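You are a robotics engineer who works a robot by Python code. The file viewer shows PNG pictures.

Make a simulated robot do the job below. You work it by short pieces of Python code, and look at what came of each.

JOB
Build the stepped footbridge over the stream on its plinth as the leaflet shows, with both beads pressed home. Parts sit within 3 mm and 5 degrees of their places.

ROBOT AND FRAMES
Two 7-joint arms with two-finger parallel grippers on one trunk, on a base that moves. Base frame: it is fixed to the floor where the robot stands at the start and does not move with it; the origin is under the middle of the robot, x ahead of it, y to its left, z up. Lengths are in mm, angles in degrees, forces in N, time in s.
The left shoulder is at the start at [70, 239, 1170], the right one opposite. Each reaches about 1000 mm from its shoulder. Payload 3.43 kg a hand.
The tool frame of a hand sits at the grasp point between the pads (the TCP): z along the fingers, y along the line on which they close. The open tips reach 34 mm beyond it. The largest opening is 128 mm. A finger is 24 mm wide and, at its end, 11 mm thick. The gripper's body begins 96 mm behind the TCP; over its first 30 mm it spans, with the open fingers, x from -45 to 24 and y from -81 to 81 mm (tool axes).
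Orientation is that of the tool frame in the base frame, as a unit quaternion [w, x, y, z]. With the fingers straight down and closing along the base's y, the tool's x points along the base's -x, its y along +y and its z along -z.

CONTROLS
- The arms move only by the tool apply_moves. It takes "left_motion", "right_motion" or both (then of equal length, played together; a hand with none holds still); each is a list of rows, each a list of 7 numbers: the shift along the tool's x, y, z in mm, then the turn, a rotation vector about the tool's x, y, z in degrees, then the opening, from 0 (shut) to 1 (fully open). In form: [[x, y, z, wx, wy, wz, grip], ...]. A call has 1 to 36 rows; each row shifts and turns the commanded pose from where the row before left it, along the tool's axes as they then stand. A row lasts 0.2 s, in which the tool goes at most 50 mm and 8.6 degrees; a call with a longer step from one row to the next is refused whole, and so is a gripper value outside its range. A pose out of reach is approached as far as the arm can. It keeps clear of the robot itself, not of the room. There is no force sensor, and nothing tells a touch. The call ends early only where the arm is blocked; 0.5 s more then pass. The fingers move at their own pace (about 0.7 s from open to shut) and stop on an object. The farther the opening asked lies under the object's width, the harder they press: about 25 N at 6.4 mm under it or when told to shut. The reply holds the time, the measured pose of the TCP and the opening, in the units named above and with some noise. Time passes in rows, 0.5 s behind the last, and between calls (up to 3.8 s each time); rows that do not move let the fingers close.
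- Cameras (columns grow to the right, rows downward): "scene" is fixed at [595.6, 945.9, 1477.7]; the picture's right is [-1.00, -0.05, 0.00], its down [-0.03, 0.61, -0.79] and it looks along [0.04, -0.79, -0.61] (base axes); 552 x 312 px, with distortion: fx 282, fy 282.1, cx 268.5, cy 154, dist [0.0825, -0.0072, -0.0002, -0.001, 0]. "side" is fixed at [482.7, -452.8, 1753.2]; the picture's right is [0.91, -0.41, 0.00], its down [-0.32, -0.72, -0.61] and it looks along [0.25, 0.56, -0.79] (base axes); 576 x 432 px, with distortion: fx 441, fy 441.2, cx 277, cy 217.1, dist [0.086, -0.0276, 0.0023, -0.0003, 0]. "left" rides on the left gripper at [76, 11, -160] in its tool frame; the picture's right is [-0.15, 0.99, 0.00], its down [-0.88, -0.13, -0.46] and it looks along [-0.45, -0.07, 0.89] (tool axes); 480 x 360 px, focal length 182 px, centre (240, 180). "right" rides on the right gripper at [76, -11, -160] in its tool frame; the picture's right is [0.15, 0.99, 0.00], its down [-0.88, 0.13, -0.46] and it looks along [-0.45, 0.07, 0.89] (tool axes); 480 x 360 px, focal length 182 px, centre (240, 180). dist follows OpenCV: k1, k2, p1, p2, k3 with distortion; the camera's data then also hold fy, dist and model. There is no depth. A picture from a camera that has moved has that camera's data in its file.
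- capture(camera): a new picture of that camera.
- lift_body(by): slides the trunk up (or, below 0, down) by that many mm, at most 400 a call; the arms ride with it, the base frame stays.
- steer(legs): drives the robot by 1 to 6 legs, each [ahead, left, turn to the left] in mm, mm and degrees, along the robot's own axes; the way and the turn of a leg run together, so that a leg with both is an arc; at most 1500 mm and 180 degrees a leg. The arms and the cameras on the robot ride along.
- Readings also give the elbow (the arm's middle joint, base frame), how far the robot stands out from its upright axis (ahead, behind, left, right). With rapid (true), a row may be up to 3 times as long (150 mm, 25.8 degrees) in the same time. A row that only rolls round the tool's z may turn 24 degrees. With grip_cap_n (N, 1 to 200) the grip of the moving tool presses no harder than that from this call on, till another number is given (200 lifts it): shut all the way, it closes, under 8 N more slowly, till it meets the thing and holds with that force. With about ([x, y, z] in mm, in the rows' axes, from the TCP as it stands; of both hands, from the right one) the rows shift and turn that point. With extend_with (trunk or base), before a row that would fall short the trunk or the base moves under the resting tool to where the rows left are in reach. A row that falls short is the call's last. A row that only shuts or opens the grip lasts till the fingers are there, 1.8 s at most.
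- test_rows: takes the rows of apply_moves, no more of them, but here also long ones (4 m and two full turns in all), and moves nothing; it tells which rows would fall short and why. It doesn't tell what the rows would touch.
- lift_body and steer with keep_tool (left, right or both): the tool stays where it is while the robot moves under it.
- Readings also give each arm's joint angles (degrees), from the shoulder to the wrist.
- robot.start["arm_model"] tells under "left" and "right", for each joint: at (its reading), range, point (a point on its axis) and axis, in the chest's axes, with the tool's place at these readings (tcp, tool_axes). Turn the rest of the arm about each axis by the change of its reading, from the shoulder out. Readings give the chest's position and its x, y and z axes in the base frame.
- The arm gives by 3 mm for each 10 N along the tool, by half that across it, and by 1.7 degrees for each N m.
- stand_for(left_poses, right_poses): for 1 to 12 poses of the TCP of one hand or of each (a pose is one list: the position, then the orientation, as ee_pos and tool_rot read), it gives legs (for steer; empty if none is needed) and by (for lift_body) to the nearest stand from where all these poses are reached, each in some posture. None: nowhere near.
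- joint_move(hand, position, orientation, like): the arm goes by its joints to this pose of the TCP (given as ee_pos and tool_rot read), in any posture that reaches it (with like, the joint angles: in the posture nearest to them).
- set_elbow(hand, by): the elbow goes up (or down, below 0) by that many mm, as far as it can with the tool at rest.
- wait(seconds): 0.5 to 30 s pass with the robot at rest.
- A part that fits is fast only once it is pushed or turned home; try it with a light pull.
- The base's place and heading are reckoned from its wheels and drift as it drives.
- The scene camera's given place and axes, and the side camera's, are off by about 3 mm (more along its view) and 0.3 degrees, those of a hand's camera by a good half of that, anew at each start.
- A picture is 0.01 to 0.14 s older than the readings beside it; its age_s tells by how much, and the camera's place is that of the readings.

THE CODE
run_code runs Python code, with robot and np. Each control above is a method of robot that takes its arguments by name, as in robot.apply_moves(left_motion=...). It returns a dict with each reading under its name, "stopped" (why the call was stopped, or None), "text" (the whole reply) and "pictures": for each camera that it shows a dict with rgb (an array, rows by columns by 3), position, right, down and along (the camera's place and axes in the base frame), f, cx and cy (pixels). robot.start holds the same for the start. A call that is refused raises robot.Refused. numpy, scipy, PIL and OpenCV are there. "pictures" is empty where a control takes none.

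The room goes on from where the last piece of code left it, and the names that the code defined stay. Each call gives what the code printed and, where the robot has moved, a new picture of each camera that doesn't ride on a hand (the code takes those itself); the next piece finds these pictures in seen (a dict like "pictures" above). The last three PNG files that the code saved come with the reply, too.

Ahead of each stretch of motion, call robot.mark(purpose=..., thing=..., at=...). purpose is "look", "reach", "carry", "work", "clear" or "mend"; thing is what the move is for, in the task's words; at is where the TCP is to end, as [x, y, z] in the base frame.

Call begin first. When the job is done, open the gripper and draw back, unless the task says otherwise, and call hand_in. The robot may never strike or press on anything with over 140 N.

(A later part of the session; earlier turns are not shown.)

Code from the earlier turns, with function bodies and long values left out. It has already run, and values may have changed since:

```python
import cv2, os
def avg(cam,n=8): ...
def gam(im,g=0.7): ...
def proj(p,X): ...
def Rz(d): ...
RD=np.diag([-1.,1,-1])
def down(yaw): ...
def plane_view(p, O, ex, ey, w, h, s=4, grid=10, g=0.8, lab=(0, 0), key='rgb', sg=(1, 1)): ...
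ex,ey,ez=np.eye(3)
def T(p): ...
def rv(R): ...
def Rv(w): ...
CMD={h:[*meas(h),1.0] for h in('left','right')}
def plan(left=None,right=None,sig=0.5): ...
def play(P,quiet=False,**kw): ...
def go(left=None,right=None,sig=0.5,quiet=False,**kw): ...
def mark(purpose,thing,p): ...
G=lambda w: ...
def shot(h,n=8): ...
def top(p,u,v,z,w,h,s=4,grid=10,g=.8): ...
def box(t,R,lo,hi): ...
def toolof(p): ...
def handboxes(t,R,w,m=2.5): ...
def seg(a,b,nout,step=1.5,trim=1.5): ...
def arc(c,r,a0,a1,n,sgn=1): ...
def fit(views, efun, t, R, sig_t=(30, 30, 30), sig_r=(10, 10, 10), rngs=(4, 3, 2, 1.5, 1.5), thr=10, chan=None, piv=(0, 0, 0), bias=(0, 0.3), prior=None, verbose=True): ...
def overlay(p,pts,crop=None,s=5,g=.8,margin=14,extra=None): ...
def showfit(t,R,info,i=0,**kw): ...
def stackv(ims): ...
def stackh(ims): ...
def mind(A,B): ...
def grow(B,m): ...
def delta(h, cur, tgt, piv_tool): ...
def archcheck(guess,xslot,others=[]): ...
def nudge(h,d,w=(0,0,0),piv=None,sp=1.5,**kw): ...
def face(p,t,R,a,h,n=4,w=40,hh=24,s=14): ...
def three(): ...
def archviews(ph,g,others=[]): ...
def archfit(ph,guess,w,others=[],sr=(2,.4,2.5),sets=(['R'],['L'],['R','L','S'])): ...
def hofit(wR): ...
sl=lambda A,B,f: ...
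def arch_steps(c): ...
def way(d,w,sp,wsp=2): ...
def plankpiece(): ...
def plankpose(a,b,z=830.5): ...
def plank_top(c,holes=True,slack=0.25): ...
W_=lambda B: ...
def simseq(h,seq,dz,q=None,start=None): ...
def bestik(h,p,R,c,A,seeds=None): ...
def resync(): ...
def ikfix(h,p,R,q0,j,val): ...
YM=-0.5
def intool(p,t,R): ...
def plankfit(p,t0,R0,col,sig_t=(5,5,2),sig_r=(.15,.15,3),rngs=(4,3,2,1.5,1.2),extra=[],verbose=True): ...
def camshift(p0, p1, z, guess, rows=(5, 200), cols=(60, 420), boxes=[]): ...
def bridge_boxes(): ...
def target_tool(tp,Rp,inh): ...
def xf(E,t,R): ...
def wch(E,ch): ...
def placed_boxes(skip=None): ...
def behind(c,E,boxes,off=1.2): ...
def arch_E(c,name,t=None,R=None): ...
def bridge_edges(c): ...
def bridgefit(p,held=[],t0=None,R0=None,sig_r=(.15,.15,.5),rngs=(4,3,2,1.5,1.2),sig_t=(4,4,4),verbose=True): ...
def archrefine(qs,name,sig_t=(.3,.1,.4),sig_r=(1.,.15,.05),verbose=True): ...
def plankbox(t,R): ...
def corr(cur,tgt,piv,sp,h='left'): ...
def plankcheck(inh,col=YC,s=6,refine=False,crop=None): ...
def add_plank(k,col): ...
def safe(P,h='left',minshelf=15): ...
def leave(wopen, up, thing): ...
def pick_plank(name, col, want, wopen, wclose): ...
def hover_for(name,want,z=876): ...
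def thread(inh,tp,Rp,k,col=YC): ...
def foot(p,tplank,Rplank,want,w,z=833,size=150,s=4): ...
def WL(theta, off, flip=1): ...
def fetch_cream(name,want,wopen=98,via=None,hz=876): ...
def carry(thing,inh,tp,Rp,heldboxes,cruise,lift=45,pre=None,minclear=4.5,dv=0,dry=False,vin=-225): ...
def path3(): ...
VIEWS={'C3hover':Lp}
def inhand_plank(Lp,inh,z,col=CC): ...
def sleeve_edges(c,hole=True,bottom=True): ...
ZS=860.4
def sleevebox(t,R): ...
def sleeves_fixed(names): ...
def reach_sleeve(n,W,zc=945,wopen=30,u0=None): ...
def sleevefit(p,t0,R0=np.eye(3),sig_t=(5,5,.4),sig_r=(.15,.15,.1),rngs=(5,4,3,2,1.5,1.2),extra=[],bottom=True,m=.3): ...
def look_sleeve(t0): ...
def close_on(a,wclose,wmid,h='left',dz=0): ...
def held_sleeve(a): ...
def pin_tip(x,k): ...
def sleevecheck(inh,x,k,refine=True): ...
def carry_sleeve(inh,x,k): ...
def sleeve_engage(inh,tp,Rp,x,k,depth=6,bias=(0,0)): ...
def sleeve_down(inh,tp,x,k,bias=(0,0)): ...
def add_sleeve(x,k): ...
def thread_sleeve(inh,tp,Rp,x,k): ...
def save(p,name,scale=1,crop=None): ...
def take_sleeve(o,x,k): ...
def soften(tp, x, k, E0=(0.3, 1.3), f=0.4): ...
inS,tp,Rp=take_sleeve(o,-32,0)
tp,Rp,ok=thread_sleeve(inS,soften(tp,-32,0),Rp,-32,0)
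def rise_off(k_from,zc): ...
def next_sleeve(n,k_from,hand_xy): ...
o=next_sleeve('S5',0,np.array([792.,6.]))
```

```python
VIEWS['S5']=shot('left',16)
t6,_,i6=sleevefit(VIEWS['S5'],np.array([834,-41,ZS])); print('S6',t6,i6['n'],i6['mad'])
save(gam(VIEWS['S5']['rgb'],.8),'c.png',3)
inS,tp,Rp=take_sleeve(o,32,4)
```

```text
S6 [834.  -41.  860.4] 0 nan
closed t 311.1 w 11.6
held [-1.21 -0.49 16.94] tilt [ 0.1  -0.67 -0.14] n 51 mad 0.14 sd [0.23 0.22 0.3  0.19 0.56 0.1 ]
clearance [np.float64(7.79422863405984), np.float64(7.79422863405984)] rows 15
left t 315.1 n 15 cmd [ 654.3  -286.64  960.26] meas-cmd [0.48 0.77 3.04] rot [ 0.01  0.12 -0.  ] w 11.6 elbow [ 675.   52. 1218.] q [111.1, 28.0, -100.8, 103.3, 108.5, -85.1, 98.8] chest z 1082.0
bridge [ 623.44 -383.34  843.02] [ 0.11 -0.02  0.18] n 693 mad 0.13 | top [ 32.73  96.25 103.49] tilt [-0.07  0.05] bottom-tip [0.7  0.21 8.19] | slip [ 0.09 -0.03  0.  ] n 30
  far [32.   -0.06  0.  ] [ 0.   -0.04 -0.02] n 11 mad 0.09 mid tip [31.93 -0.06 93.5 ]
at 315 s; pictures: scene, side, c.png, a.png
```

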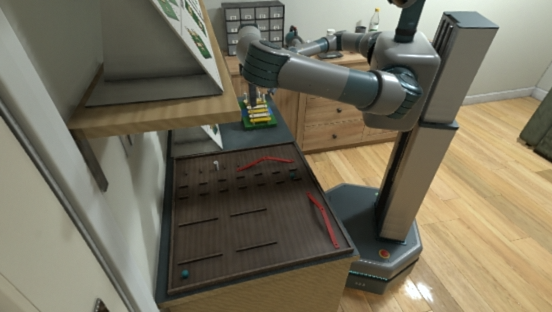

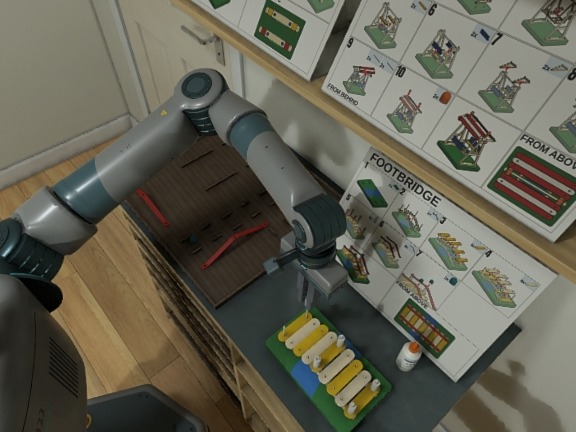

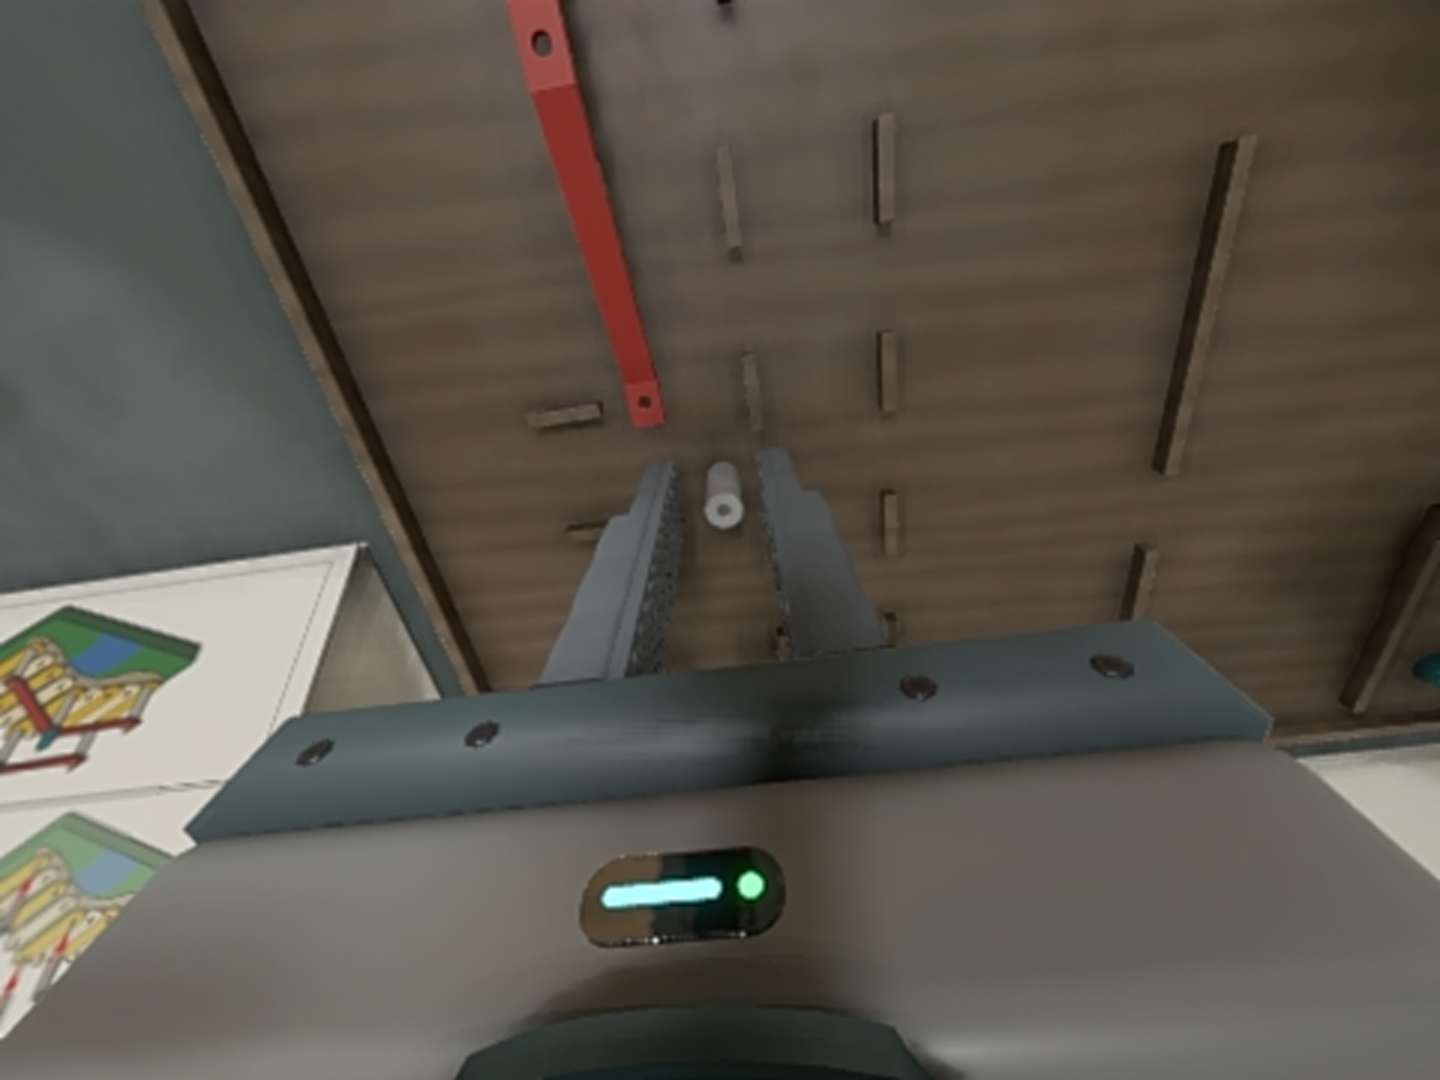

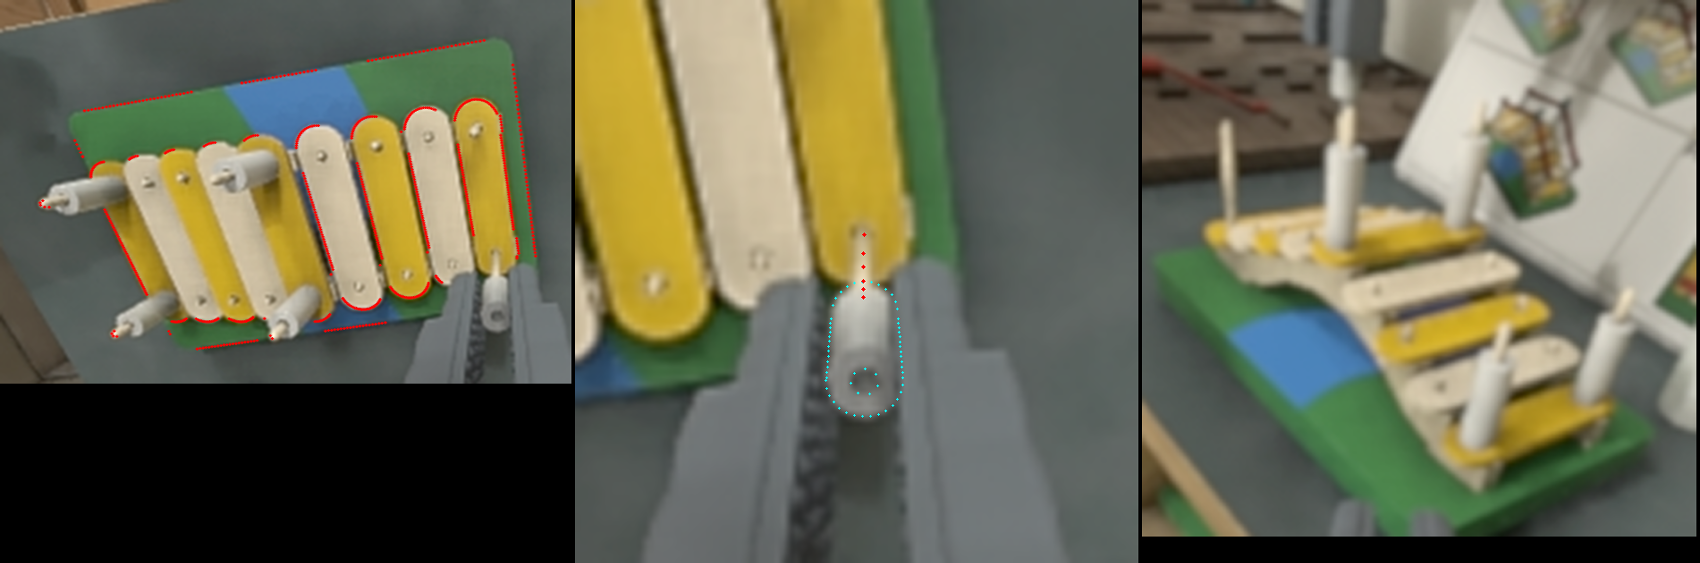

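```python
tp,Rp,ok=thread_sleeve(inS,soften(tp,32,4,E0=(.5,.6)),Rp,32,4); print(ok); _=sleeves_fixed(['S6'])
```

```text
bridge [ 623.59 -384.04  842.61] [0.1  0.05 0.12] n 681 mad 0.11 | top [32.34 96.3  89.03] tilt [-0.04 -0.07] bottom-tip [ 0.38  0.27 -6.27] | slip [ 0.08 -0.03 -0.  ] n 30
  far [32.02 -0.05  0.  ] [-0.    0.07 -0.  ] n 16 mad 0.19 mid tip [32.13 -0.05 93.5 ]
bridge [ 622.61 -383.74  842.65] [0.01 0.1  0.12] n 652 mad 0.12 | top [32.04 96.62 50.44] tilt [-0.07 -0.02] bottom-tip [  0.05   0.58 -44.86] | slip [0.06 0.06 0.  ] n 22
  far [31.96  0.03  0.  ] [-0.    0.04 -0.04] n 25 mad 0.23 mid tip [32.03  0.03 93.5 ]
True
S6 [837.11 -42.87 860.4 ] 73 0.06
at 319 s; pictures: scene, side, a.png, b.png
```

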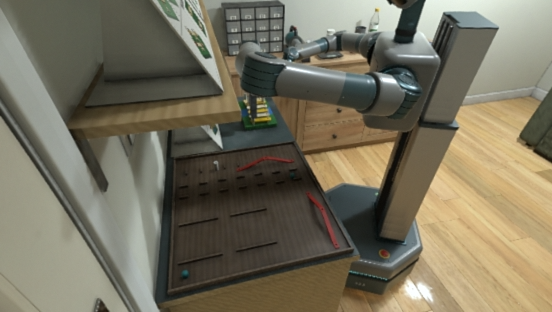

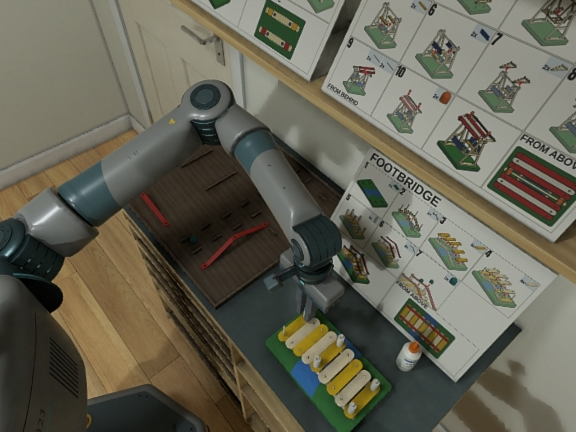

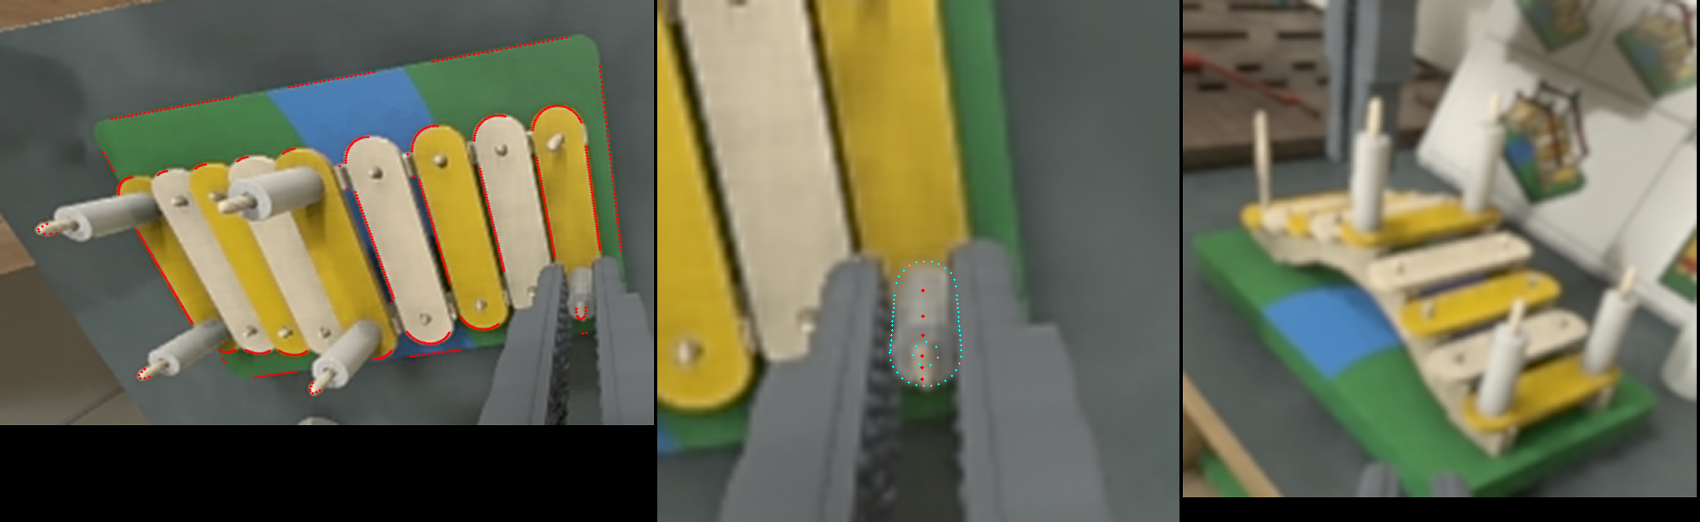

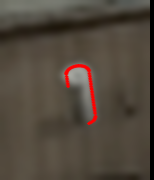

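```python
add_sleeve(32,4)
o=next_sleeve('S6',4,np.array([834.,-40.3]))
```

```text
[ 3.3  6.8 11.8 19.9 27.3 52.2] [ 2.1  6.   6.6  8.1 15.5 25.2 50.9]
left t 323.6 n 17 cmd [834.  -39.8 875. ] meas-cmd [ 1.33 -0.26  1.6 ] rot [ 0.   0.  -0.2] w 29.6 elbow [ 649.  244. 1140.] q [105.0, 55.6, -107.0, 94.2, 98.0, -84.7, 62.9] chest z 1079.3
sleeve [835.17 -39.06 860.4 ] in tool [-0.76  2.09 16.69] n 113 mad 0.13
at 324 s; pictures: scene, side, a.png
```

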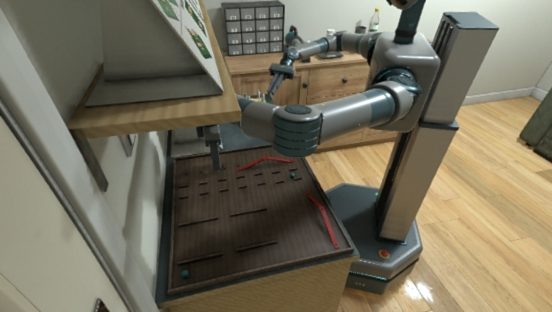

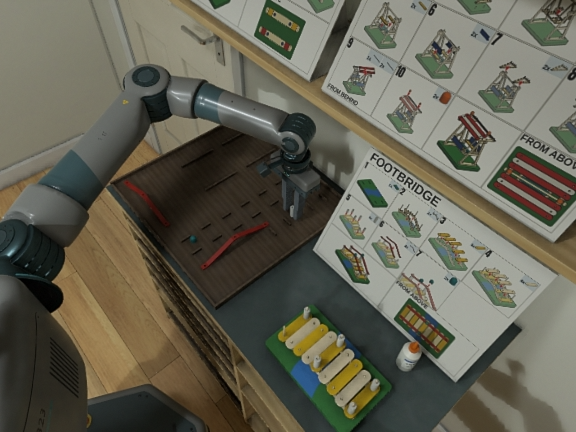

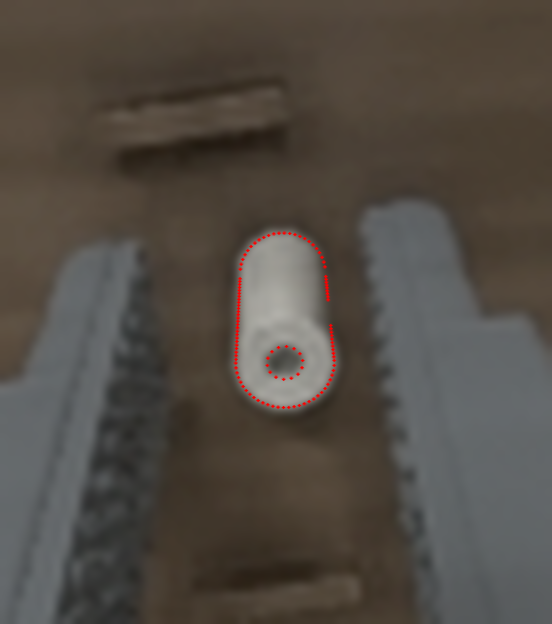

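```python
VIEWS['S6']=shot('left',16)
inS,tp,Rp=take_sleeve(o,-32,4)
```

```text
closed t 324.6 w 12.0
held [-1.21 -0.55 16.68] tilt [ 0.05 -0.07 -0.36] n 54 mad 0.07 sd [0.21 0.18 0.3  0.19 0.43 0.1 ]
clearance [np.float64(7.7942286340598885), np.float64(7.7942286340598885)] rows 16
left t 328.9 n 16 cmd [ 590.13 -286.75  959.98] meas-cmd [2.14 0.52 2.12] rot [-0.03  0.04 -0.01] w 12.0 elbow [ 670.   44. 1235.] q [113.3, 26.3, -100.4, 112.7, 109.3, -82.4, 109.1] chest z 1081.3
bridge [ 622.33 -384.28  842.58] [0.09 0.02 0.11] n 272 mad 0.11 | top [-30.47  96.67 103.2 ] tilt [-0.08 -0.04] bottom-tip [1.55 0.62 7.9 ] | slip [0.1  0.03 0.  ] n 29
  near [-31.99  -0.05   0.  ] [-0.   -0.08 -0.01] n 9 mad 0.11 mid tip [-32.13  -0.05  93.5 ]
at 329 s; pictures: scene, side, a.png
```

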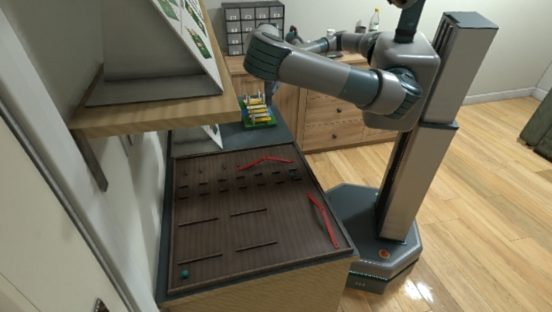

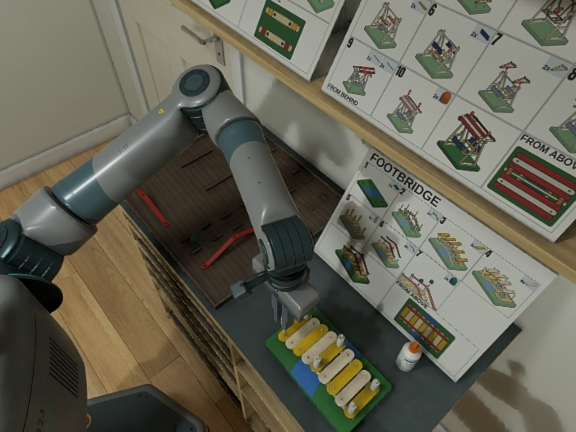

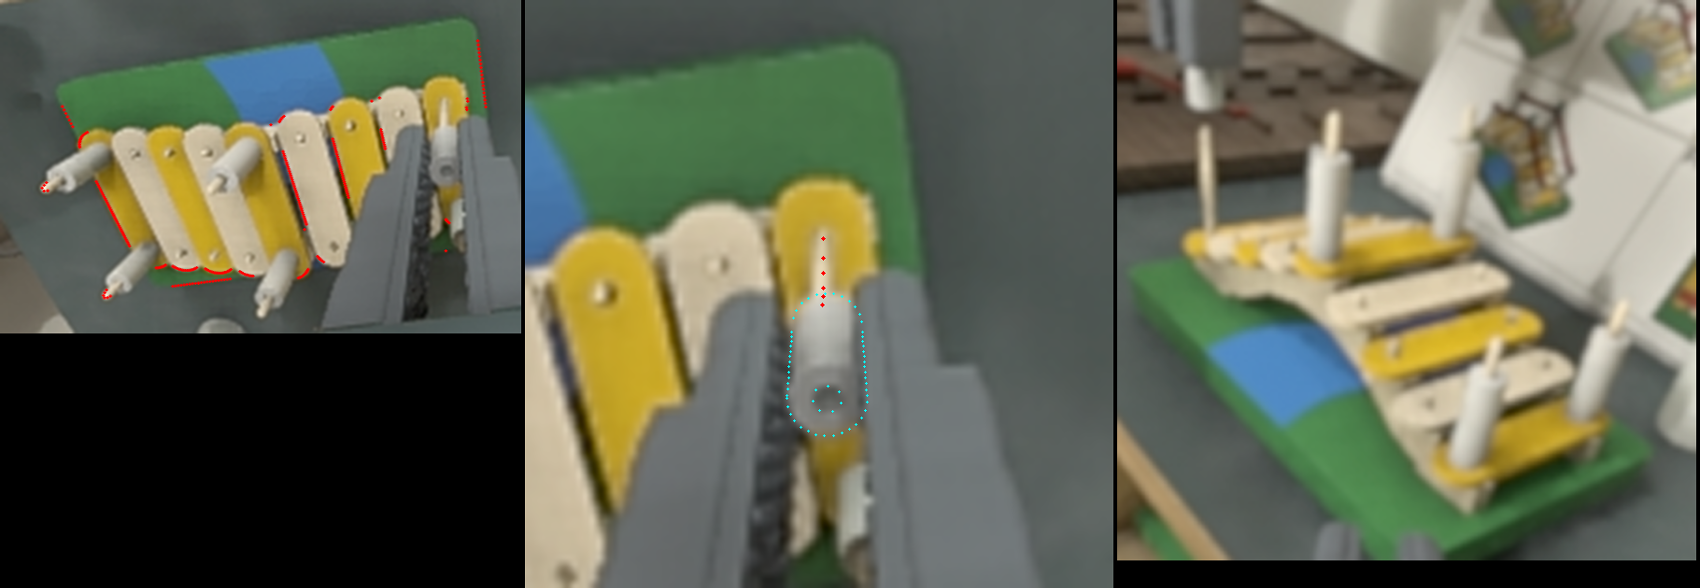

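```python
tp,Rp,ok=thread_sleeve(inS,soften(tp,-32,4,E0=(1.4,.6)),Rp,-32,4); print(ok)
```

```text
bridge [ 622.98 -384.03  842.75] [0.09 0.01 0.13] n 246 mad 0.11 | top [-32.    96.32  88.98] tilt [-0.11 -0.07] bottom-tip [ 0.04  0.25 -6.32] | slip [0.13 0.08 0.01] n 31
  near [-32.01  -0.03   0.  ] [-0.   -0.23 -0.01] n 8 mad 0.16 mid tip [-32.39  -0.03  93.5 ]
bridge [ 623.85 -384.86  843.09] [0.09 0.01 0.21] n 142 mad 0.10 | top [-31.46  95.82  49.65] tilt [-0.1   0.01] bottom-tip [  0.53  -0.24 -45.65] | slip [0.12 0.   0.  ] n 26
  near [-31.99  -0.04   0.01] [-0.   -0.07 -0.01] n 7 mad 0.16 mid tip [-32.1   -0.04  93.51]
True
at 332 s; pictures: scene, side, a.png
```

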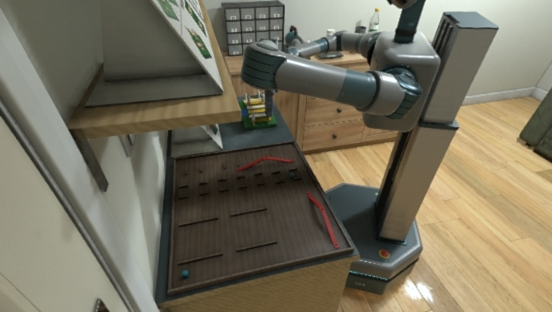

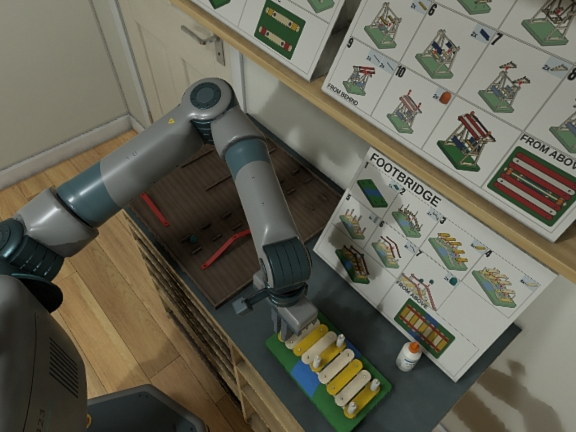

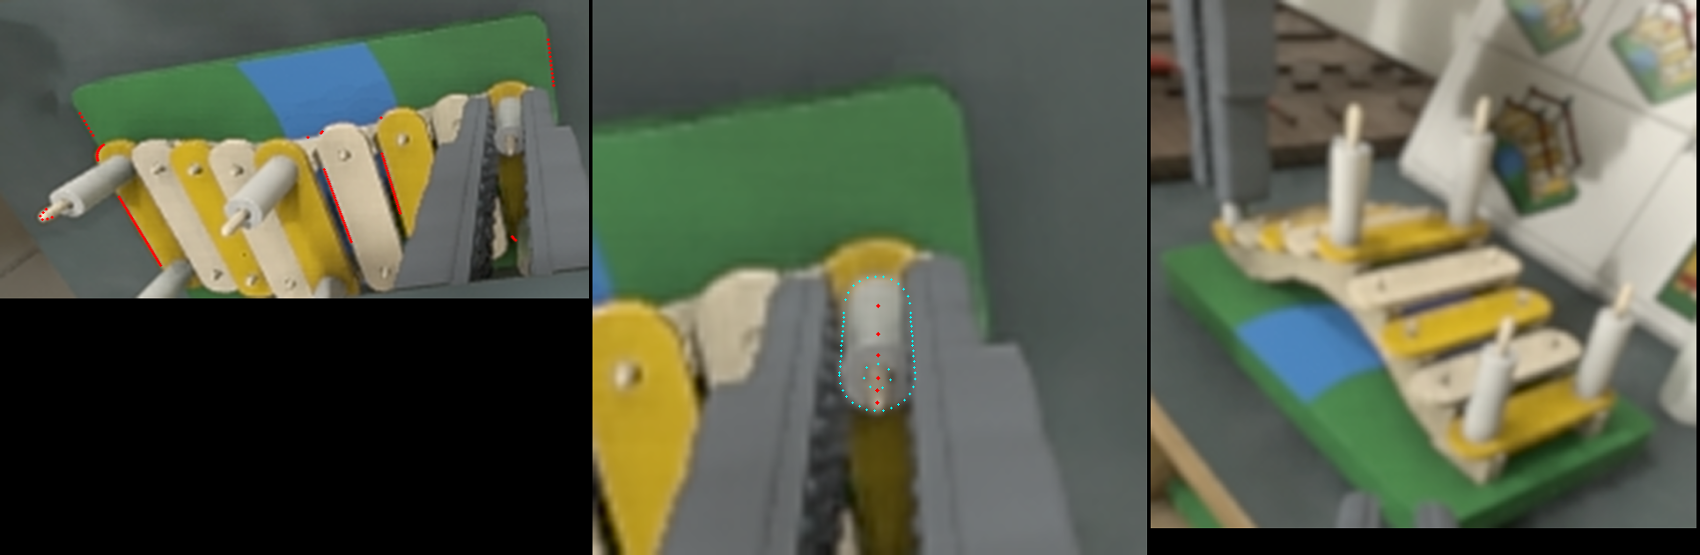

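```python
add_sleeve(-32,4)
A5,A6=VIEWS['S5'],VIEWS['S6']
print(A5['position'],A6['position'])
save(stackh([top(A5,760,-18,830.5,40,50,12,5),top(A6,760,-18,830.5,40,50,12,5),top(A5,666,-18,862.5,40,50,12,5),top(A6,666,-18,862.5,40,50,12,5)]),'a.png')
S=T(avg('side',16)); C=T(avg('scene',16))
save(stackh([plane_view(S,[665,-21,845],ex,ez,230,70,4,10,lab=(665,845)),plane_view(C,[665,-21,845],ex,ez,230,70,4,10,lab=(665,845))]),'b.png')
save(gam(A6['rgb'],.8),'c.png',4,(130,0,330,180))
```

```text
[ 717.97   17.49 1037.6 ] [ 758.46  -29.67 1037.  ]
at 332 s; pictures: a.png, b.png, c.png
```

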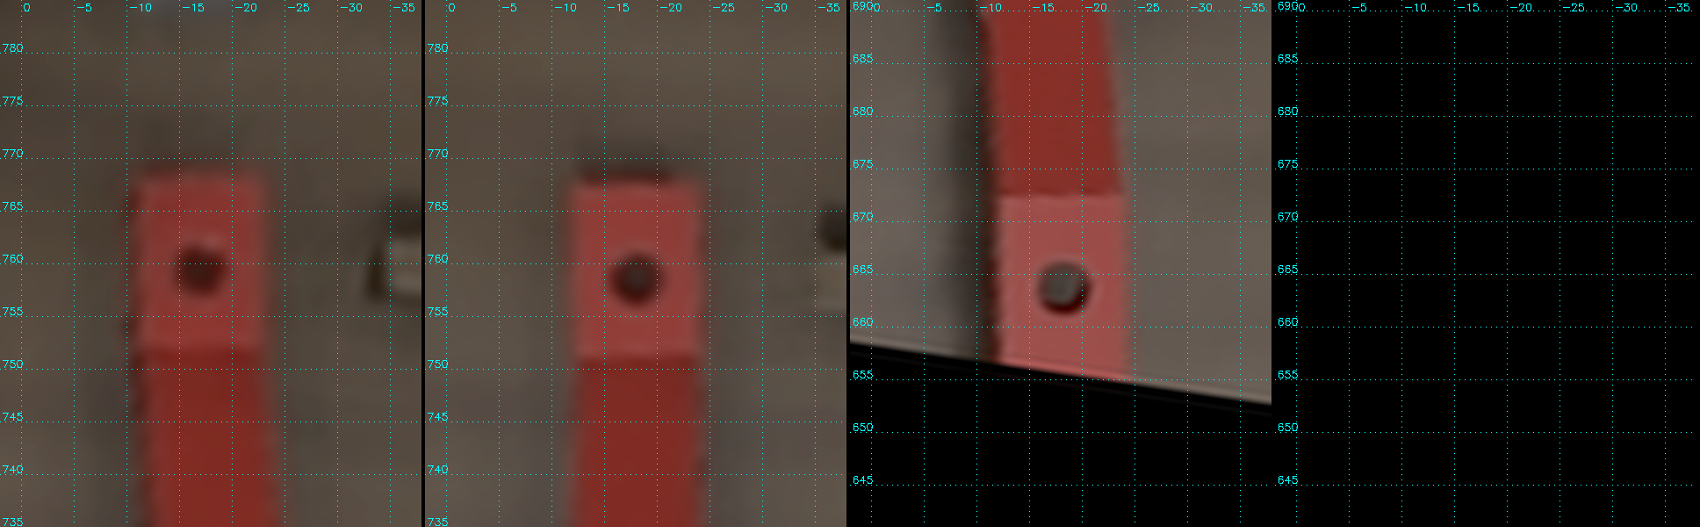

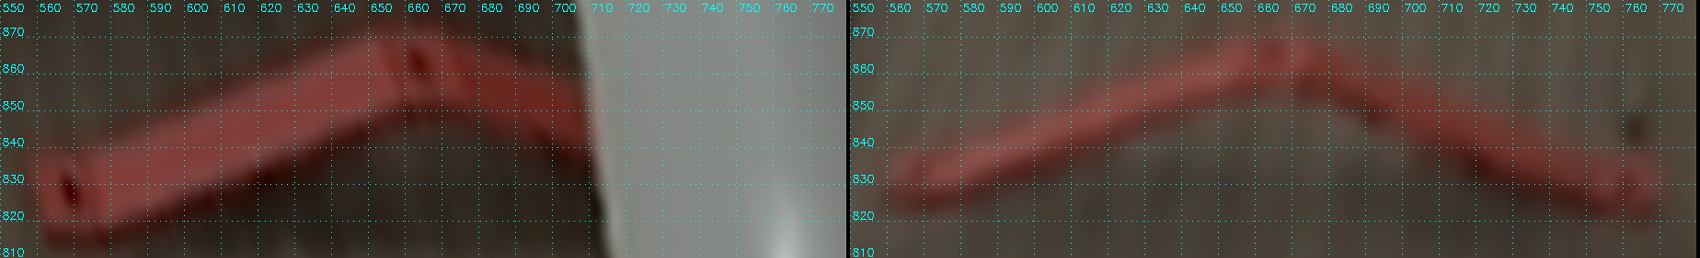

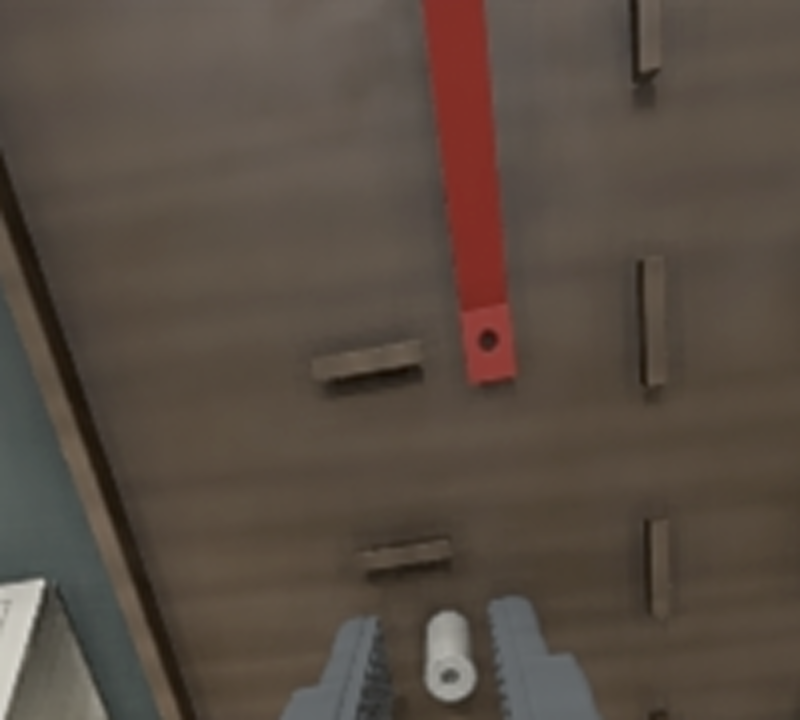

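```python
RLD={'W':12.,'T':4.,'D':4.8,'a':9.,'b':88.5,'L':105.,'dz':32.}
RC=(.85,-.45,-.25)
def rail_edges(c,holes=True,slack=.3,hch=None,ch=None):
    w=RLD['W']/2;a,b,L,dz=RLD['a'],RLD['b'],RLD['L'],RLD['dz']
    pr=[(-L,-dz),(-b,-dz),(-a,0),(a,0),(b,-dz),(L,-dz)]; E=[]
    for s in(-1,1):
        for (x0,z0),(x1,z1) in zip(pr,pr[1:]):
            e=seg((x0,s*w,z0),(x1,s*w,z1),(0,s,0),1.5,.5); vis=(s*c[1]-w)/(c[2]-e[:,2])*RLD['T']
            if slack>5: e[vis>0,2]-=RLD['T']
            E.append(e[vis<slack])
        e=seg((s*L,-w,-dz),(s*L,w,-dz),(s,0,0),1.,1); vis=(s*c[0]-L)/(c[2]+dz)*RLD['T']
        if vis<min(slack,.3): E.append(e)
    E=wch(np.concatenate(E),RC if ch is None else ch)
    if holes: E=np.r_[E,wch(np.concatenate([arc((x,0,z),RLD['D']/2,0,360,20,-1) for x,z in((-96,-dz),(0,0),(96,-dz))]),(.95,.1,.1) if hch is None else hch)]
    return E
def railbox(t,R):
    w=RLD['W']/2;a,b,L,dz=RLD['a'],RLD['b'],RLD['L'],RLD['dz']; an=np.degrees(np.arctan2(dz,b-a)); ln=np.hypot(dz,b-a)
    B=[box(t,R,(-a,-w,-4),(a,w,0)),box(t,R,(b,-w,-dz-4),(L,w,-dz)),box(t,R,(-L,-w,-dz-4),(-b,w,-dz))]
    for Rs in (R,R@Rz(180)): B.append(box(t+Rs@[a,0,0],Rs@Rv(np.array([0,an,0.])),(0,-w,-4),(ln,w,0)))
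    return B
def railfit(p,t0,R0,sig_t=(5,5,.5),sig_r=(.3,.15,3),rngs=(5,4,3,2,1.5,1.2),extra=[],m=.5,**kw):
    occ=(handboxes(*toolof(p),p['w'],m) if 'hand' in p else [])+extra
    return fit([(p,occ)],lambda c:rail_edges(c,**kw),t0,R0,sig_t=sig_t,sig_r=sig_r,rngs=rngs,bias=(.05,.15),verbose=False)
ims=[]
for p_ in (A5,A6):
    t,R,info=railfit(p_,np.array([663.5,-18,862.5]),Rz(.8)); print(t,rv(R),info['n'],'%.2f b %.2f'%(info['mad'],info['bias']),info['sd'][:6]); ims.append(showfit(t,R,info,s=5,margin=8))
    if p_ is A5: RL={'R2':(t,R)}
for p_,nm in ((S,'side'),(C,'scene')):
    t,R,info=railfit(p_,np.array([562,245.5,862.5]),Rz(91.8),rngs=(3,2,1.5),holes=False,slack=10); print(nm,t,rv(R),info['n'],'%.2f b %.2f'%(info['mad'],info['bias']),info['sd'][:6]); ims.append(showfit(t,R,info,s=7,margin=8))
save(stackh(ims),'a.png')
```

```text
[663.49 -18.27 862.33] [-0.    0.03  0.76] 126 0.09 b 0.00 [0.17 0.17 0.39 0.3  0.14 0.19]
[662.52 -19.6  862.46] [-0.   0.   0.9] 118 0.11 b 0.02 [0.19 0.45 0.5  0.3  0.15 0.34]
side [561.84 245.8  862.5 ] [-0.   -0.   92.14] 143 0.07 b -0.02 [4.49 0.66 0.5  0.3  0.15 0.66]
scene [560.82 244.91 862.5 ] [ 0.01  0.02 91.92] 290 0.09 b -0.13 [1.86 0.39 0.5  0.29 0.15 0.4 ]
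at 332 s; pictures: a.png
```

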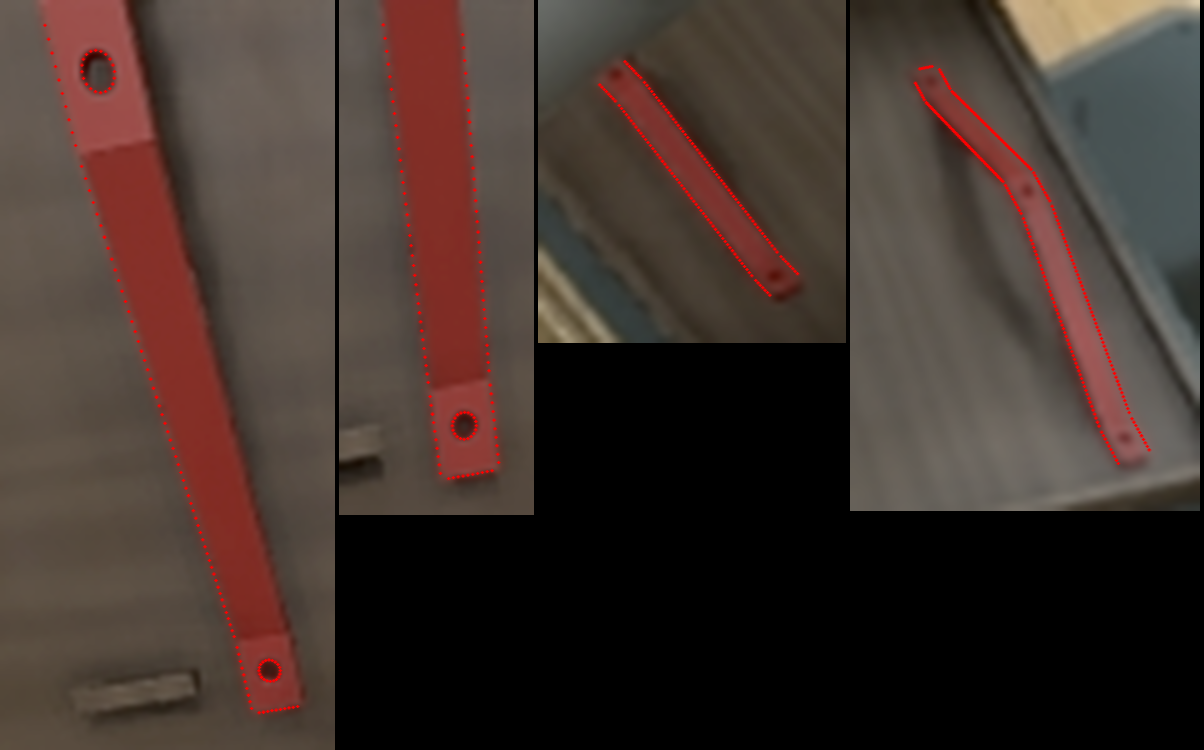

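```python
RL={'R2':(np.array([663.,-19.,862.5]),Rz(.8)),'R1':(np.array([558.6,247.3,862.5]),Rz(-88.))}
def look_rail(t0,R0):
    Lp=shot('left',10); t,R,info=railfit(Lp,t0,R0); a,B=intool(Lp,t,R)
    print('rail',t,rv(R),'in tool',a,rv(B@RD),'n',info['n'],'mad %.2f'%info['mad']); save(showfit(t,R,info,s=5,margin=28),'a.png'); return Lp,t,R,a,B,info
t0,R0=RL['R2']; Rg=R0@RD; g=np.r_[t0[:2]+[-.6,0],889.2]-Rg@[0,YM,0]
p=CMD['left'][0]; W=rise_off(4,952)
W+=[((p[0]+8,-245,W[-1][0][2]),None,None),(g+[-5,-22,46],Rg,G(30)),(g+[0,0,24],None,None,22),(g+[0,0,7],None,None,12),(g,None,None,6)]
mark('clear','white sleeve',W[2][0]); go(left=[(p+[0,0,.6],None,G(27),3)],sig=.1,quiet=True)
P=plan(left=W); BW=W_(bridge_boxes())
ds=[[mind(handboxes(a,Ra,g_*128,0),BW) for a,Ra,g_ in X['left'] if a[1]<-200] for X in (P,plan(left=W,sig=1.))]; print(np.round(ds[0],1),np.round(ds[1],1))
print(np.round([mind(handboxes(a,Ra,g_*128,0),railbox(t0,R0)) for a,Ra,g_ in plan(left=W,sig=1.)['left'][-9:]],1))
if min(ds[0][2:])>4 and min(ds[1][3:])>3 and safe(P):
    mark('reach','red rail',g); play(P); o=look_rail(t0,R0)
```

```text
[ 3.6  6.9 12.8 21.3 34. ] [ 2.3  6.1  6.8  8.5 15.4 25.7 53.8]
[66.1 41.8 30.3 18.7 11.   8.5  8.5  8.5  8.5]
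left t 337.0 n 15 cmd [662.39 -18.5  889.2 ] meas-cmd [ 1.13 -0.18  2.2 ] rot [ 0.02  0.11 -0.19] w 29.6 elbow [ 604.  316. 1148.] q [111.9, 66.2, -108.4, 128.0, 97.9, -86.0, 86.8] chest z 1080.7
rail [662.98 -18.62 862.31] [-0.03 -0.02  0.82] in tool [ 0.89 -0.88 28.56] [-0.02 -0.13 -0.32] n 338 mad 0.07
at 337 s; pictures: scene, side, a.png
```

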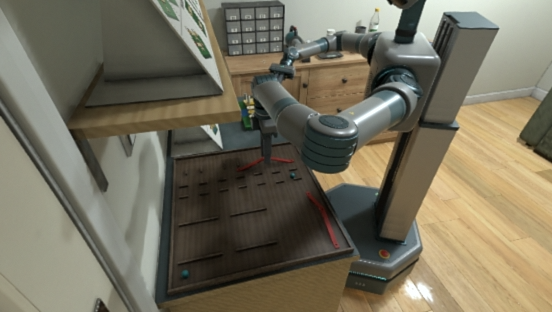

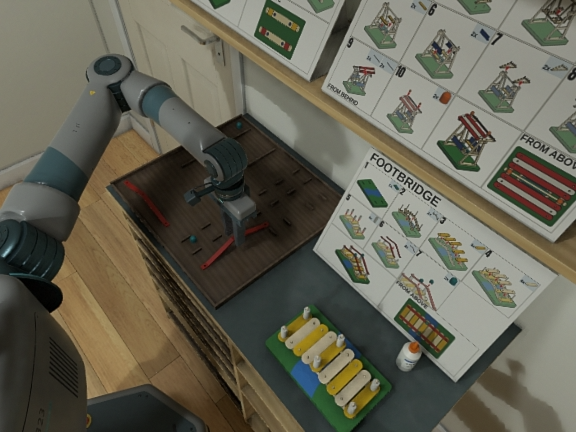

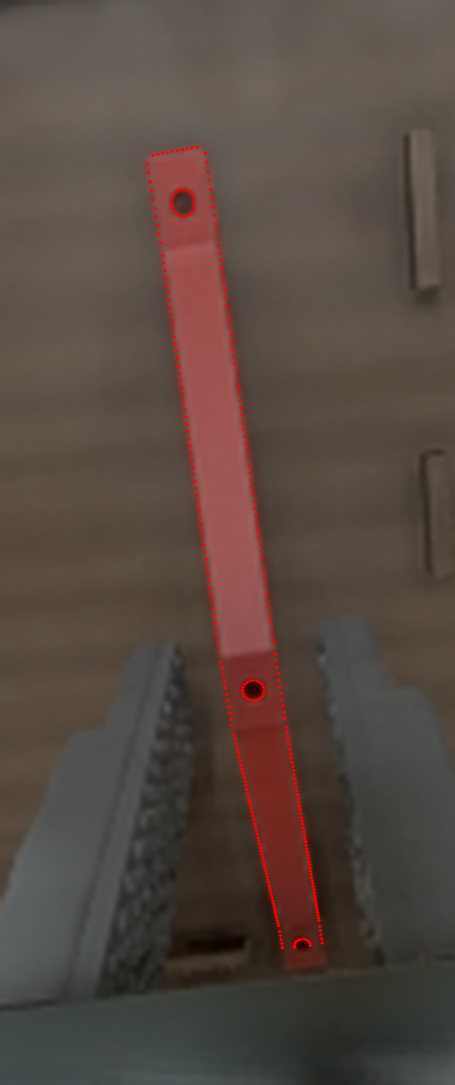

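```python
Lp,t,R,a,B,info=o; VIEWS['R2']=shot('left',16)
close_on(a,6.5,22)
def held_rail(a,B):
    Lp=shot('left',14); tt,Rt=toolof(Lp)
    t,R,info=railfit(Lp,tt+Rt@np.array([a[0],YM,a[2]]),Rt@B,sig_t=(1.5,1.5,.5),sig_r=(.3,.3,1),rngs=(3,2,1.5,1.2),m=0)
    inh=intool(Lp,t,R); print('held',inh[0],rv(inh[1]@RD),'n',info['n'],'mad %.2f'%info['mad'],'sd',info['sd'][:6]); save(showfit(t,R,info,s=5,margin=28),'a.png'); return inh
inR=held_rail(a,B)
carry('red rail',inR,(32,0,93.5+4+4.5),Rz(-90),railbox,1016,lift=50,minclear=3.5,dry=True,vin=-170)
```

```text
closed t 337.8 w 11.6
held [ 0.76 -0.62 28.65] [ 0.12 -0.19 -0.18] n 240 mad 0.11 sd [0.23 0.16 0.45 0.28 0.27 0.13]
clearance [np.float64(4.641493156316403), np.float64(4.641493156316403)] rows 25
at 338 s; pictures: scene, side, a.png
```

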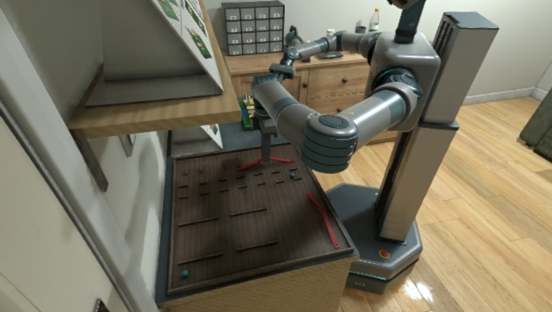

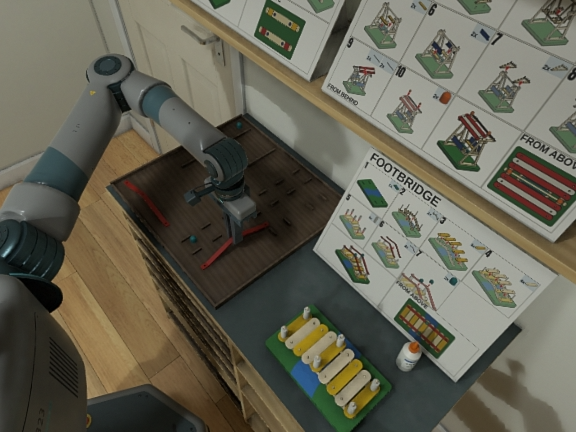

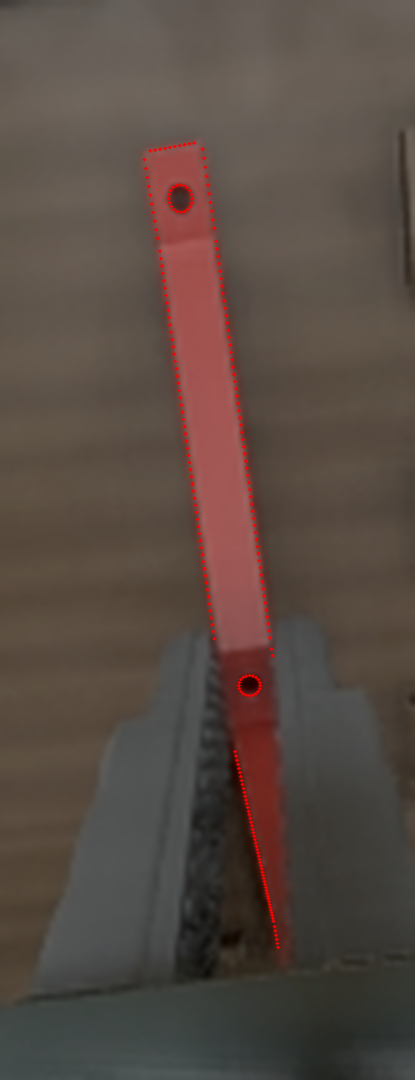

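```python
RQ=Rz(-90)
def zoom(p,X,hw,hh,s,pts=(),g=.8):
    u0,v0=proj(p,X).astype(int); x0,y0=max(u0-hw,0),max(v0-hh,0)
    z=cv2.resize(gam(p['rgb'],g)[y0:v0+hh,x0:u0+hw],None,fx=s,fy=s,interpolation=cv2.INTER_CUBIC)
    for P_,col in pts:
        for u_,v_ in proj(p,np.atleast_2d(P_)): cv2.circle(z,(int((u_-x0+.5)*s),int((v_-y0+.5)*s)),1,col,-1)
    return z
def railcheck(inh,x):
    Lh=shot('left',12); tt,Rt=toolof(Lh); pw=(tt+Rt@inh[0],Rt@inh[1])
    q=bridgefit(Lh,grow(railbox(*pw),2.5),verbose=False); tb_,Rb_,ib=q['info']
    t,R,info=railfit(Lh,*pw,sig_t=(.7,.7,.4),sig_r=(.3,.5,.6),rngs=(2,1.5,1.2),m=0,ch=(.35,-.9,0),holes=False)
    tp,Rp=Rb_.T@(pw[0]-tb_),Rb_.T@pw[1]; t2,R2=Rb_.T@(t-tb_),Rb_.T@R
    print('bridge',tb_,rv(Rb_),'n',ib['n'],'mad %.2f'%ib['mad'],'sd',ib['sd'][:6]); print(' rail',tp,rv(Rp@RQ.T),'| refit',t2,rv(R2@RQ.T),'n',info['n'],'mad %.2f'%info['mad'])
    for hx,k in((96,-4),(0,0),(-96,4)): print('  k',k,'hole-tip',tp+Rp@[hx,0,-4-(32 if hx else 0)]-pin_tip(x,k))
    E=rail_edges(Rp.T@(q['position']-tp))[:,:3]@Rp.T+tp; tips=np.array([pin_tip(x,k) for k in(4,0)]); Rx=shot('right',8)
    save(stackh([overlay(Lh,[ib['M'][0][1]@Rb_.T+tb_,info['M'][0][1]@R.T+t],s=3),stackv([zoom(q,tips[0],26,22,11,[(tips,(0,255,0))]),zoom(q,tips[1],26,22,11,[(tips,(0,255,0))])]),cv2.resize(gam(Rx['rgb'],.8)[0:150,170:335],None,fx=4.5,fy=4.5,interpolation=cv2.INTER_CUBIC)]),'a.png')
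    return tp,Rp,q,(t2,R2)
if carry('red rail',inR,(32-.5,-1,93.5+4+4.5),RQ,railbox,1016,lift=50,minclear=3.5,vin=-170): tp,Rp,q,rf=railcheck(inR,32)
```

```text
clearance [np.float64(4.83734936865572), np.float64(4.83734936865572)] rows 25
left t 343.2 n 25 cmd [ 655.66 -384.96  974.15] meas-cmd [ 0.54 -0.09  1.85] rot [-0.29  0.05  0.13] w 11.6 elbow [ 667.  -45. 1209.] q [107.4, 15.4, -95.5, 87.8, 106.6, -89.8, 7.8] chest z 1082.4
bridge [ 625.16 -381.72  842.21] [-0.09  0.03  0.17] n 611 mad 0.13 sd [0.13 0.08 0.55 0.13 0.13 0.09]
 rail [ 30.55  -3.31 106.08] [-0.23 -0.04 -0.02] | refit [ 30.84  -3.33 106.03] [-0.32  0.06  0.05] n 199 mad 0.09
  k -4 hole-tip [-1.46 -3.45  8.97]
  k 0 hole-tip [-1.45 -3.32  8.58]
  k 4 hole-tip [-1.39 -3.45  8.2 ]
at 343 s; pictures: scene, side, a.png
```

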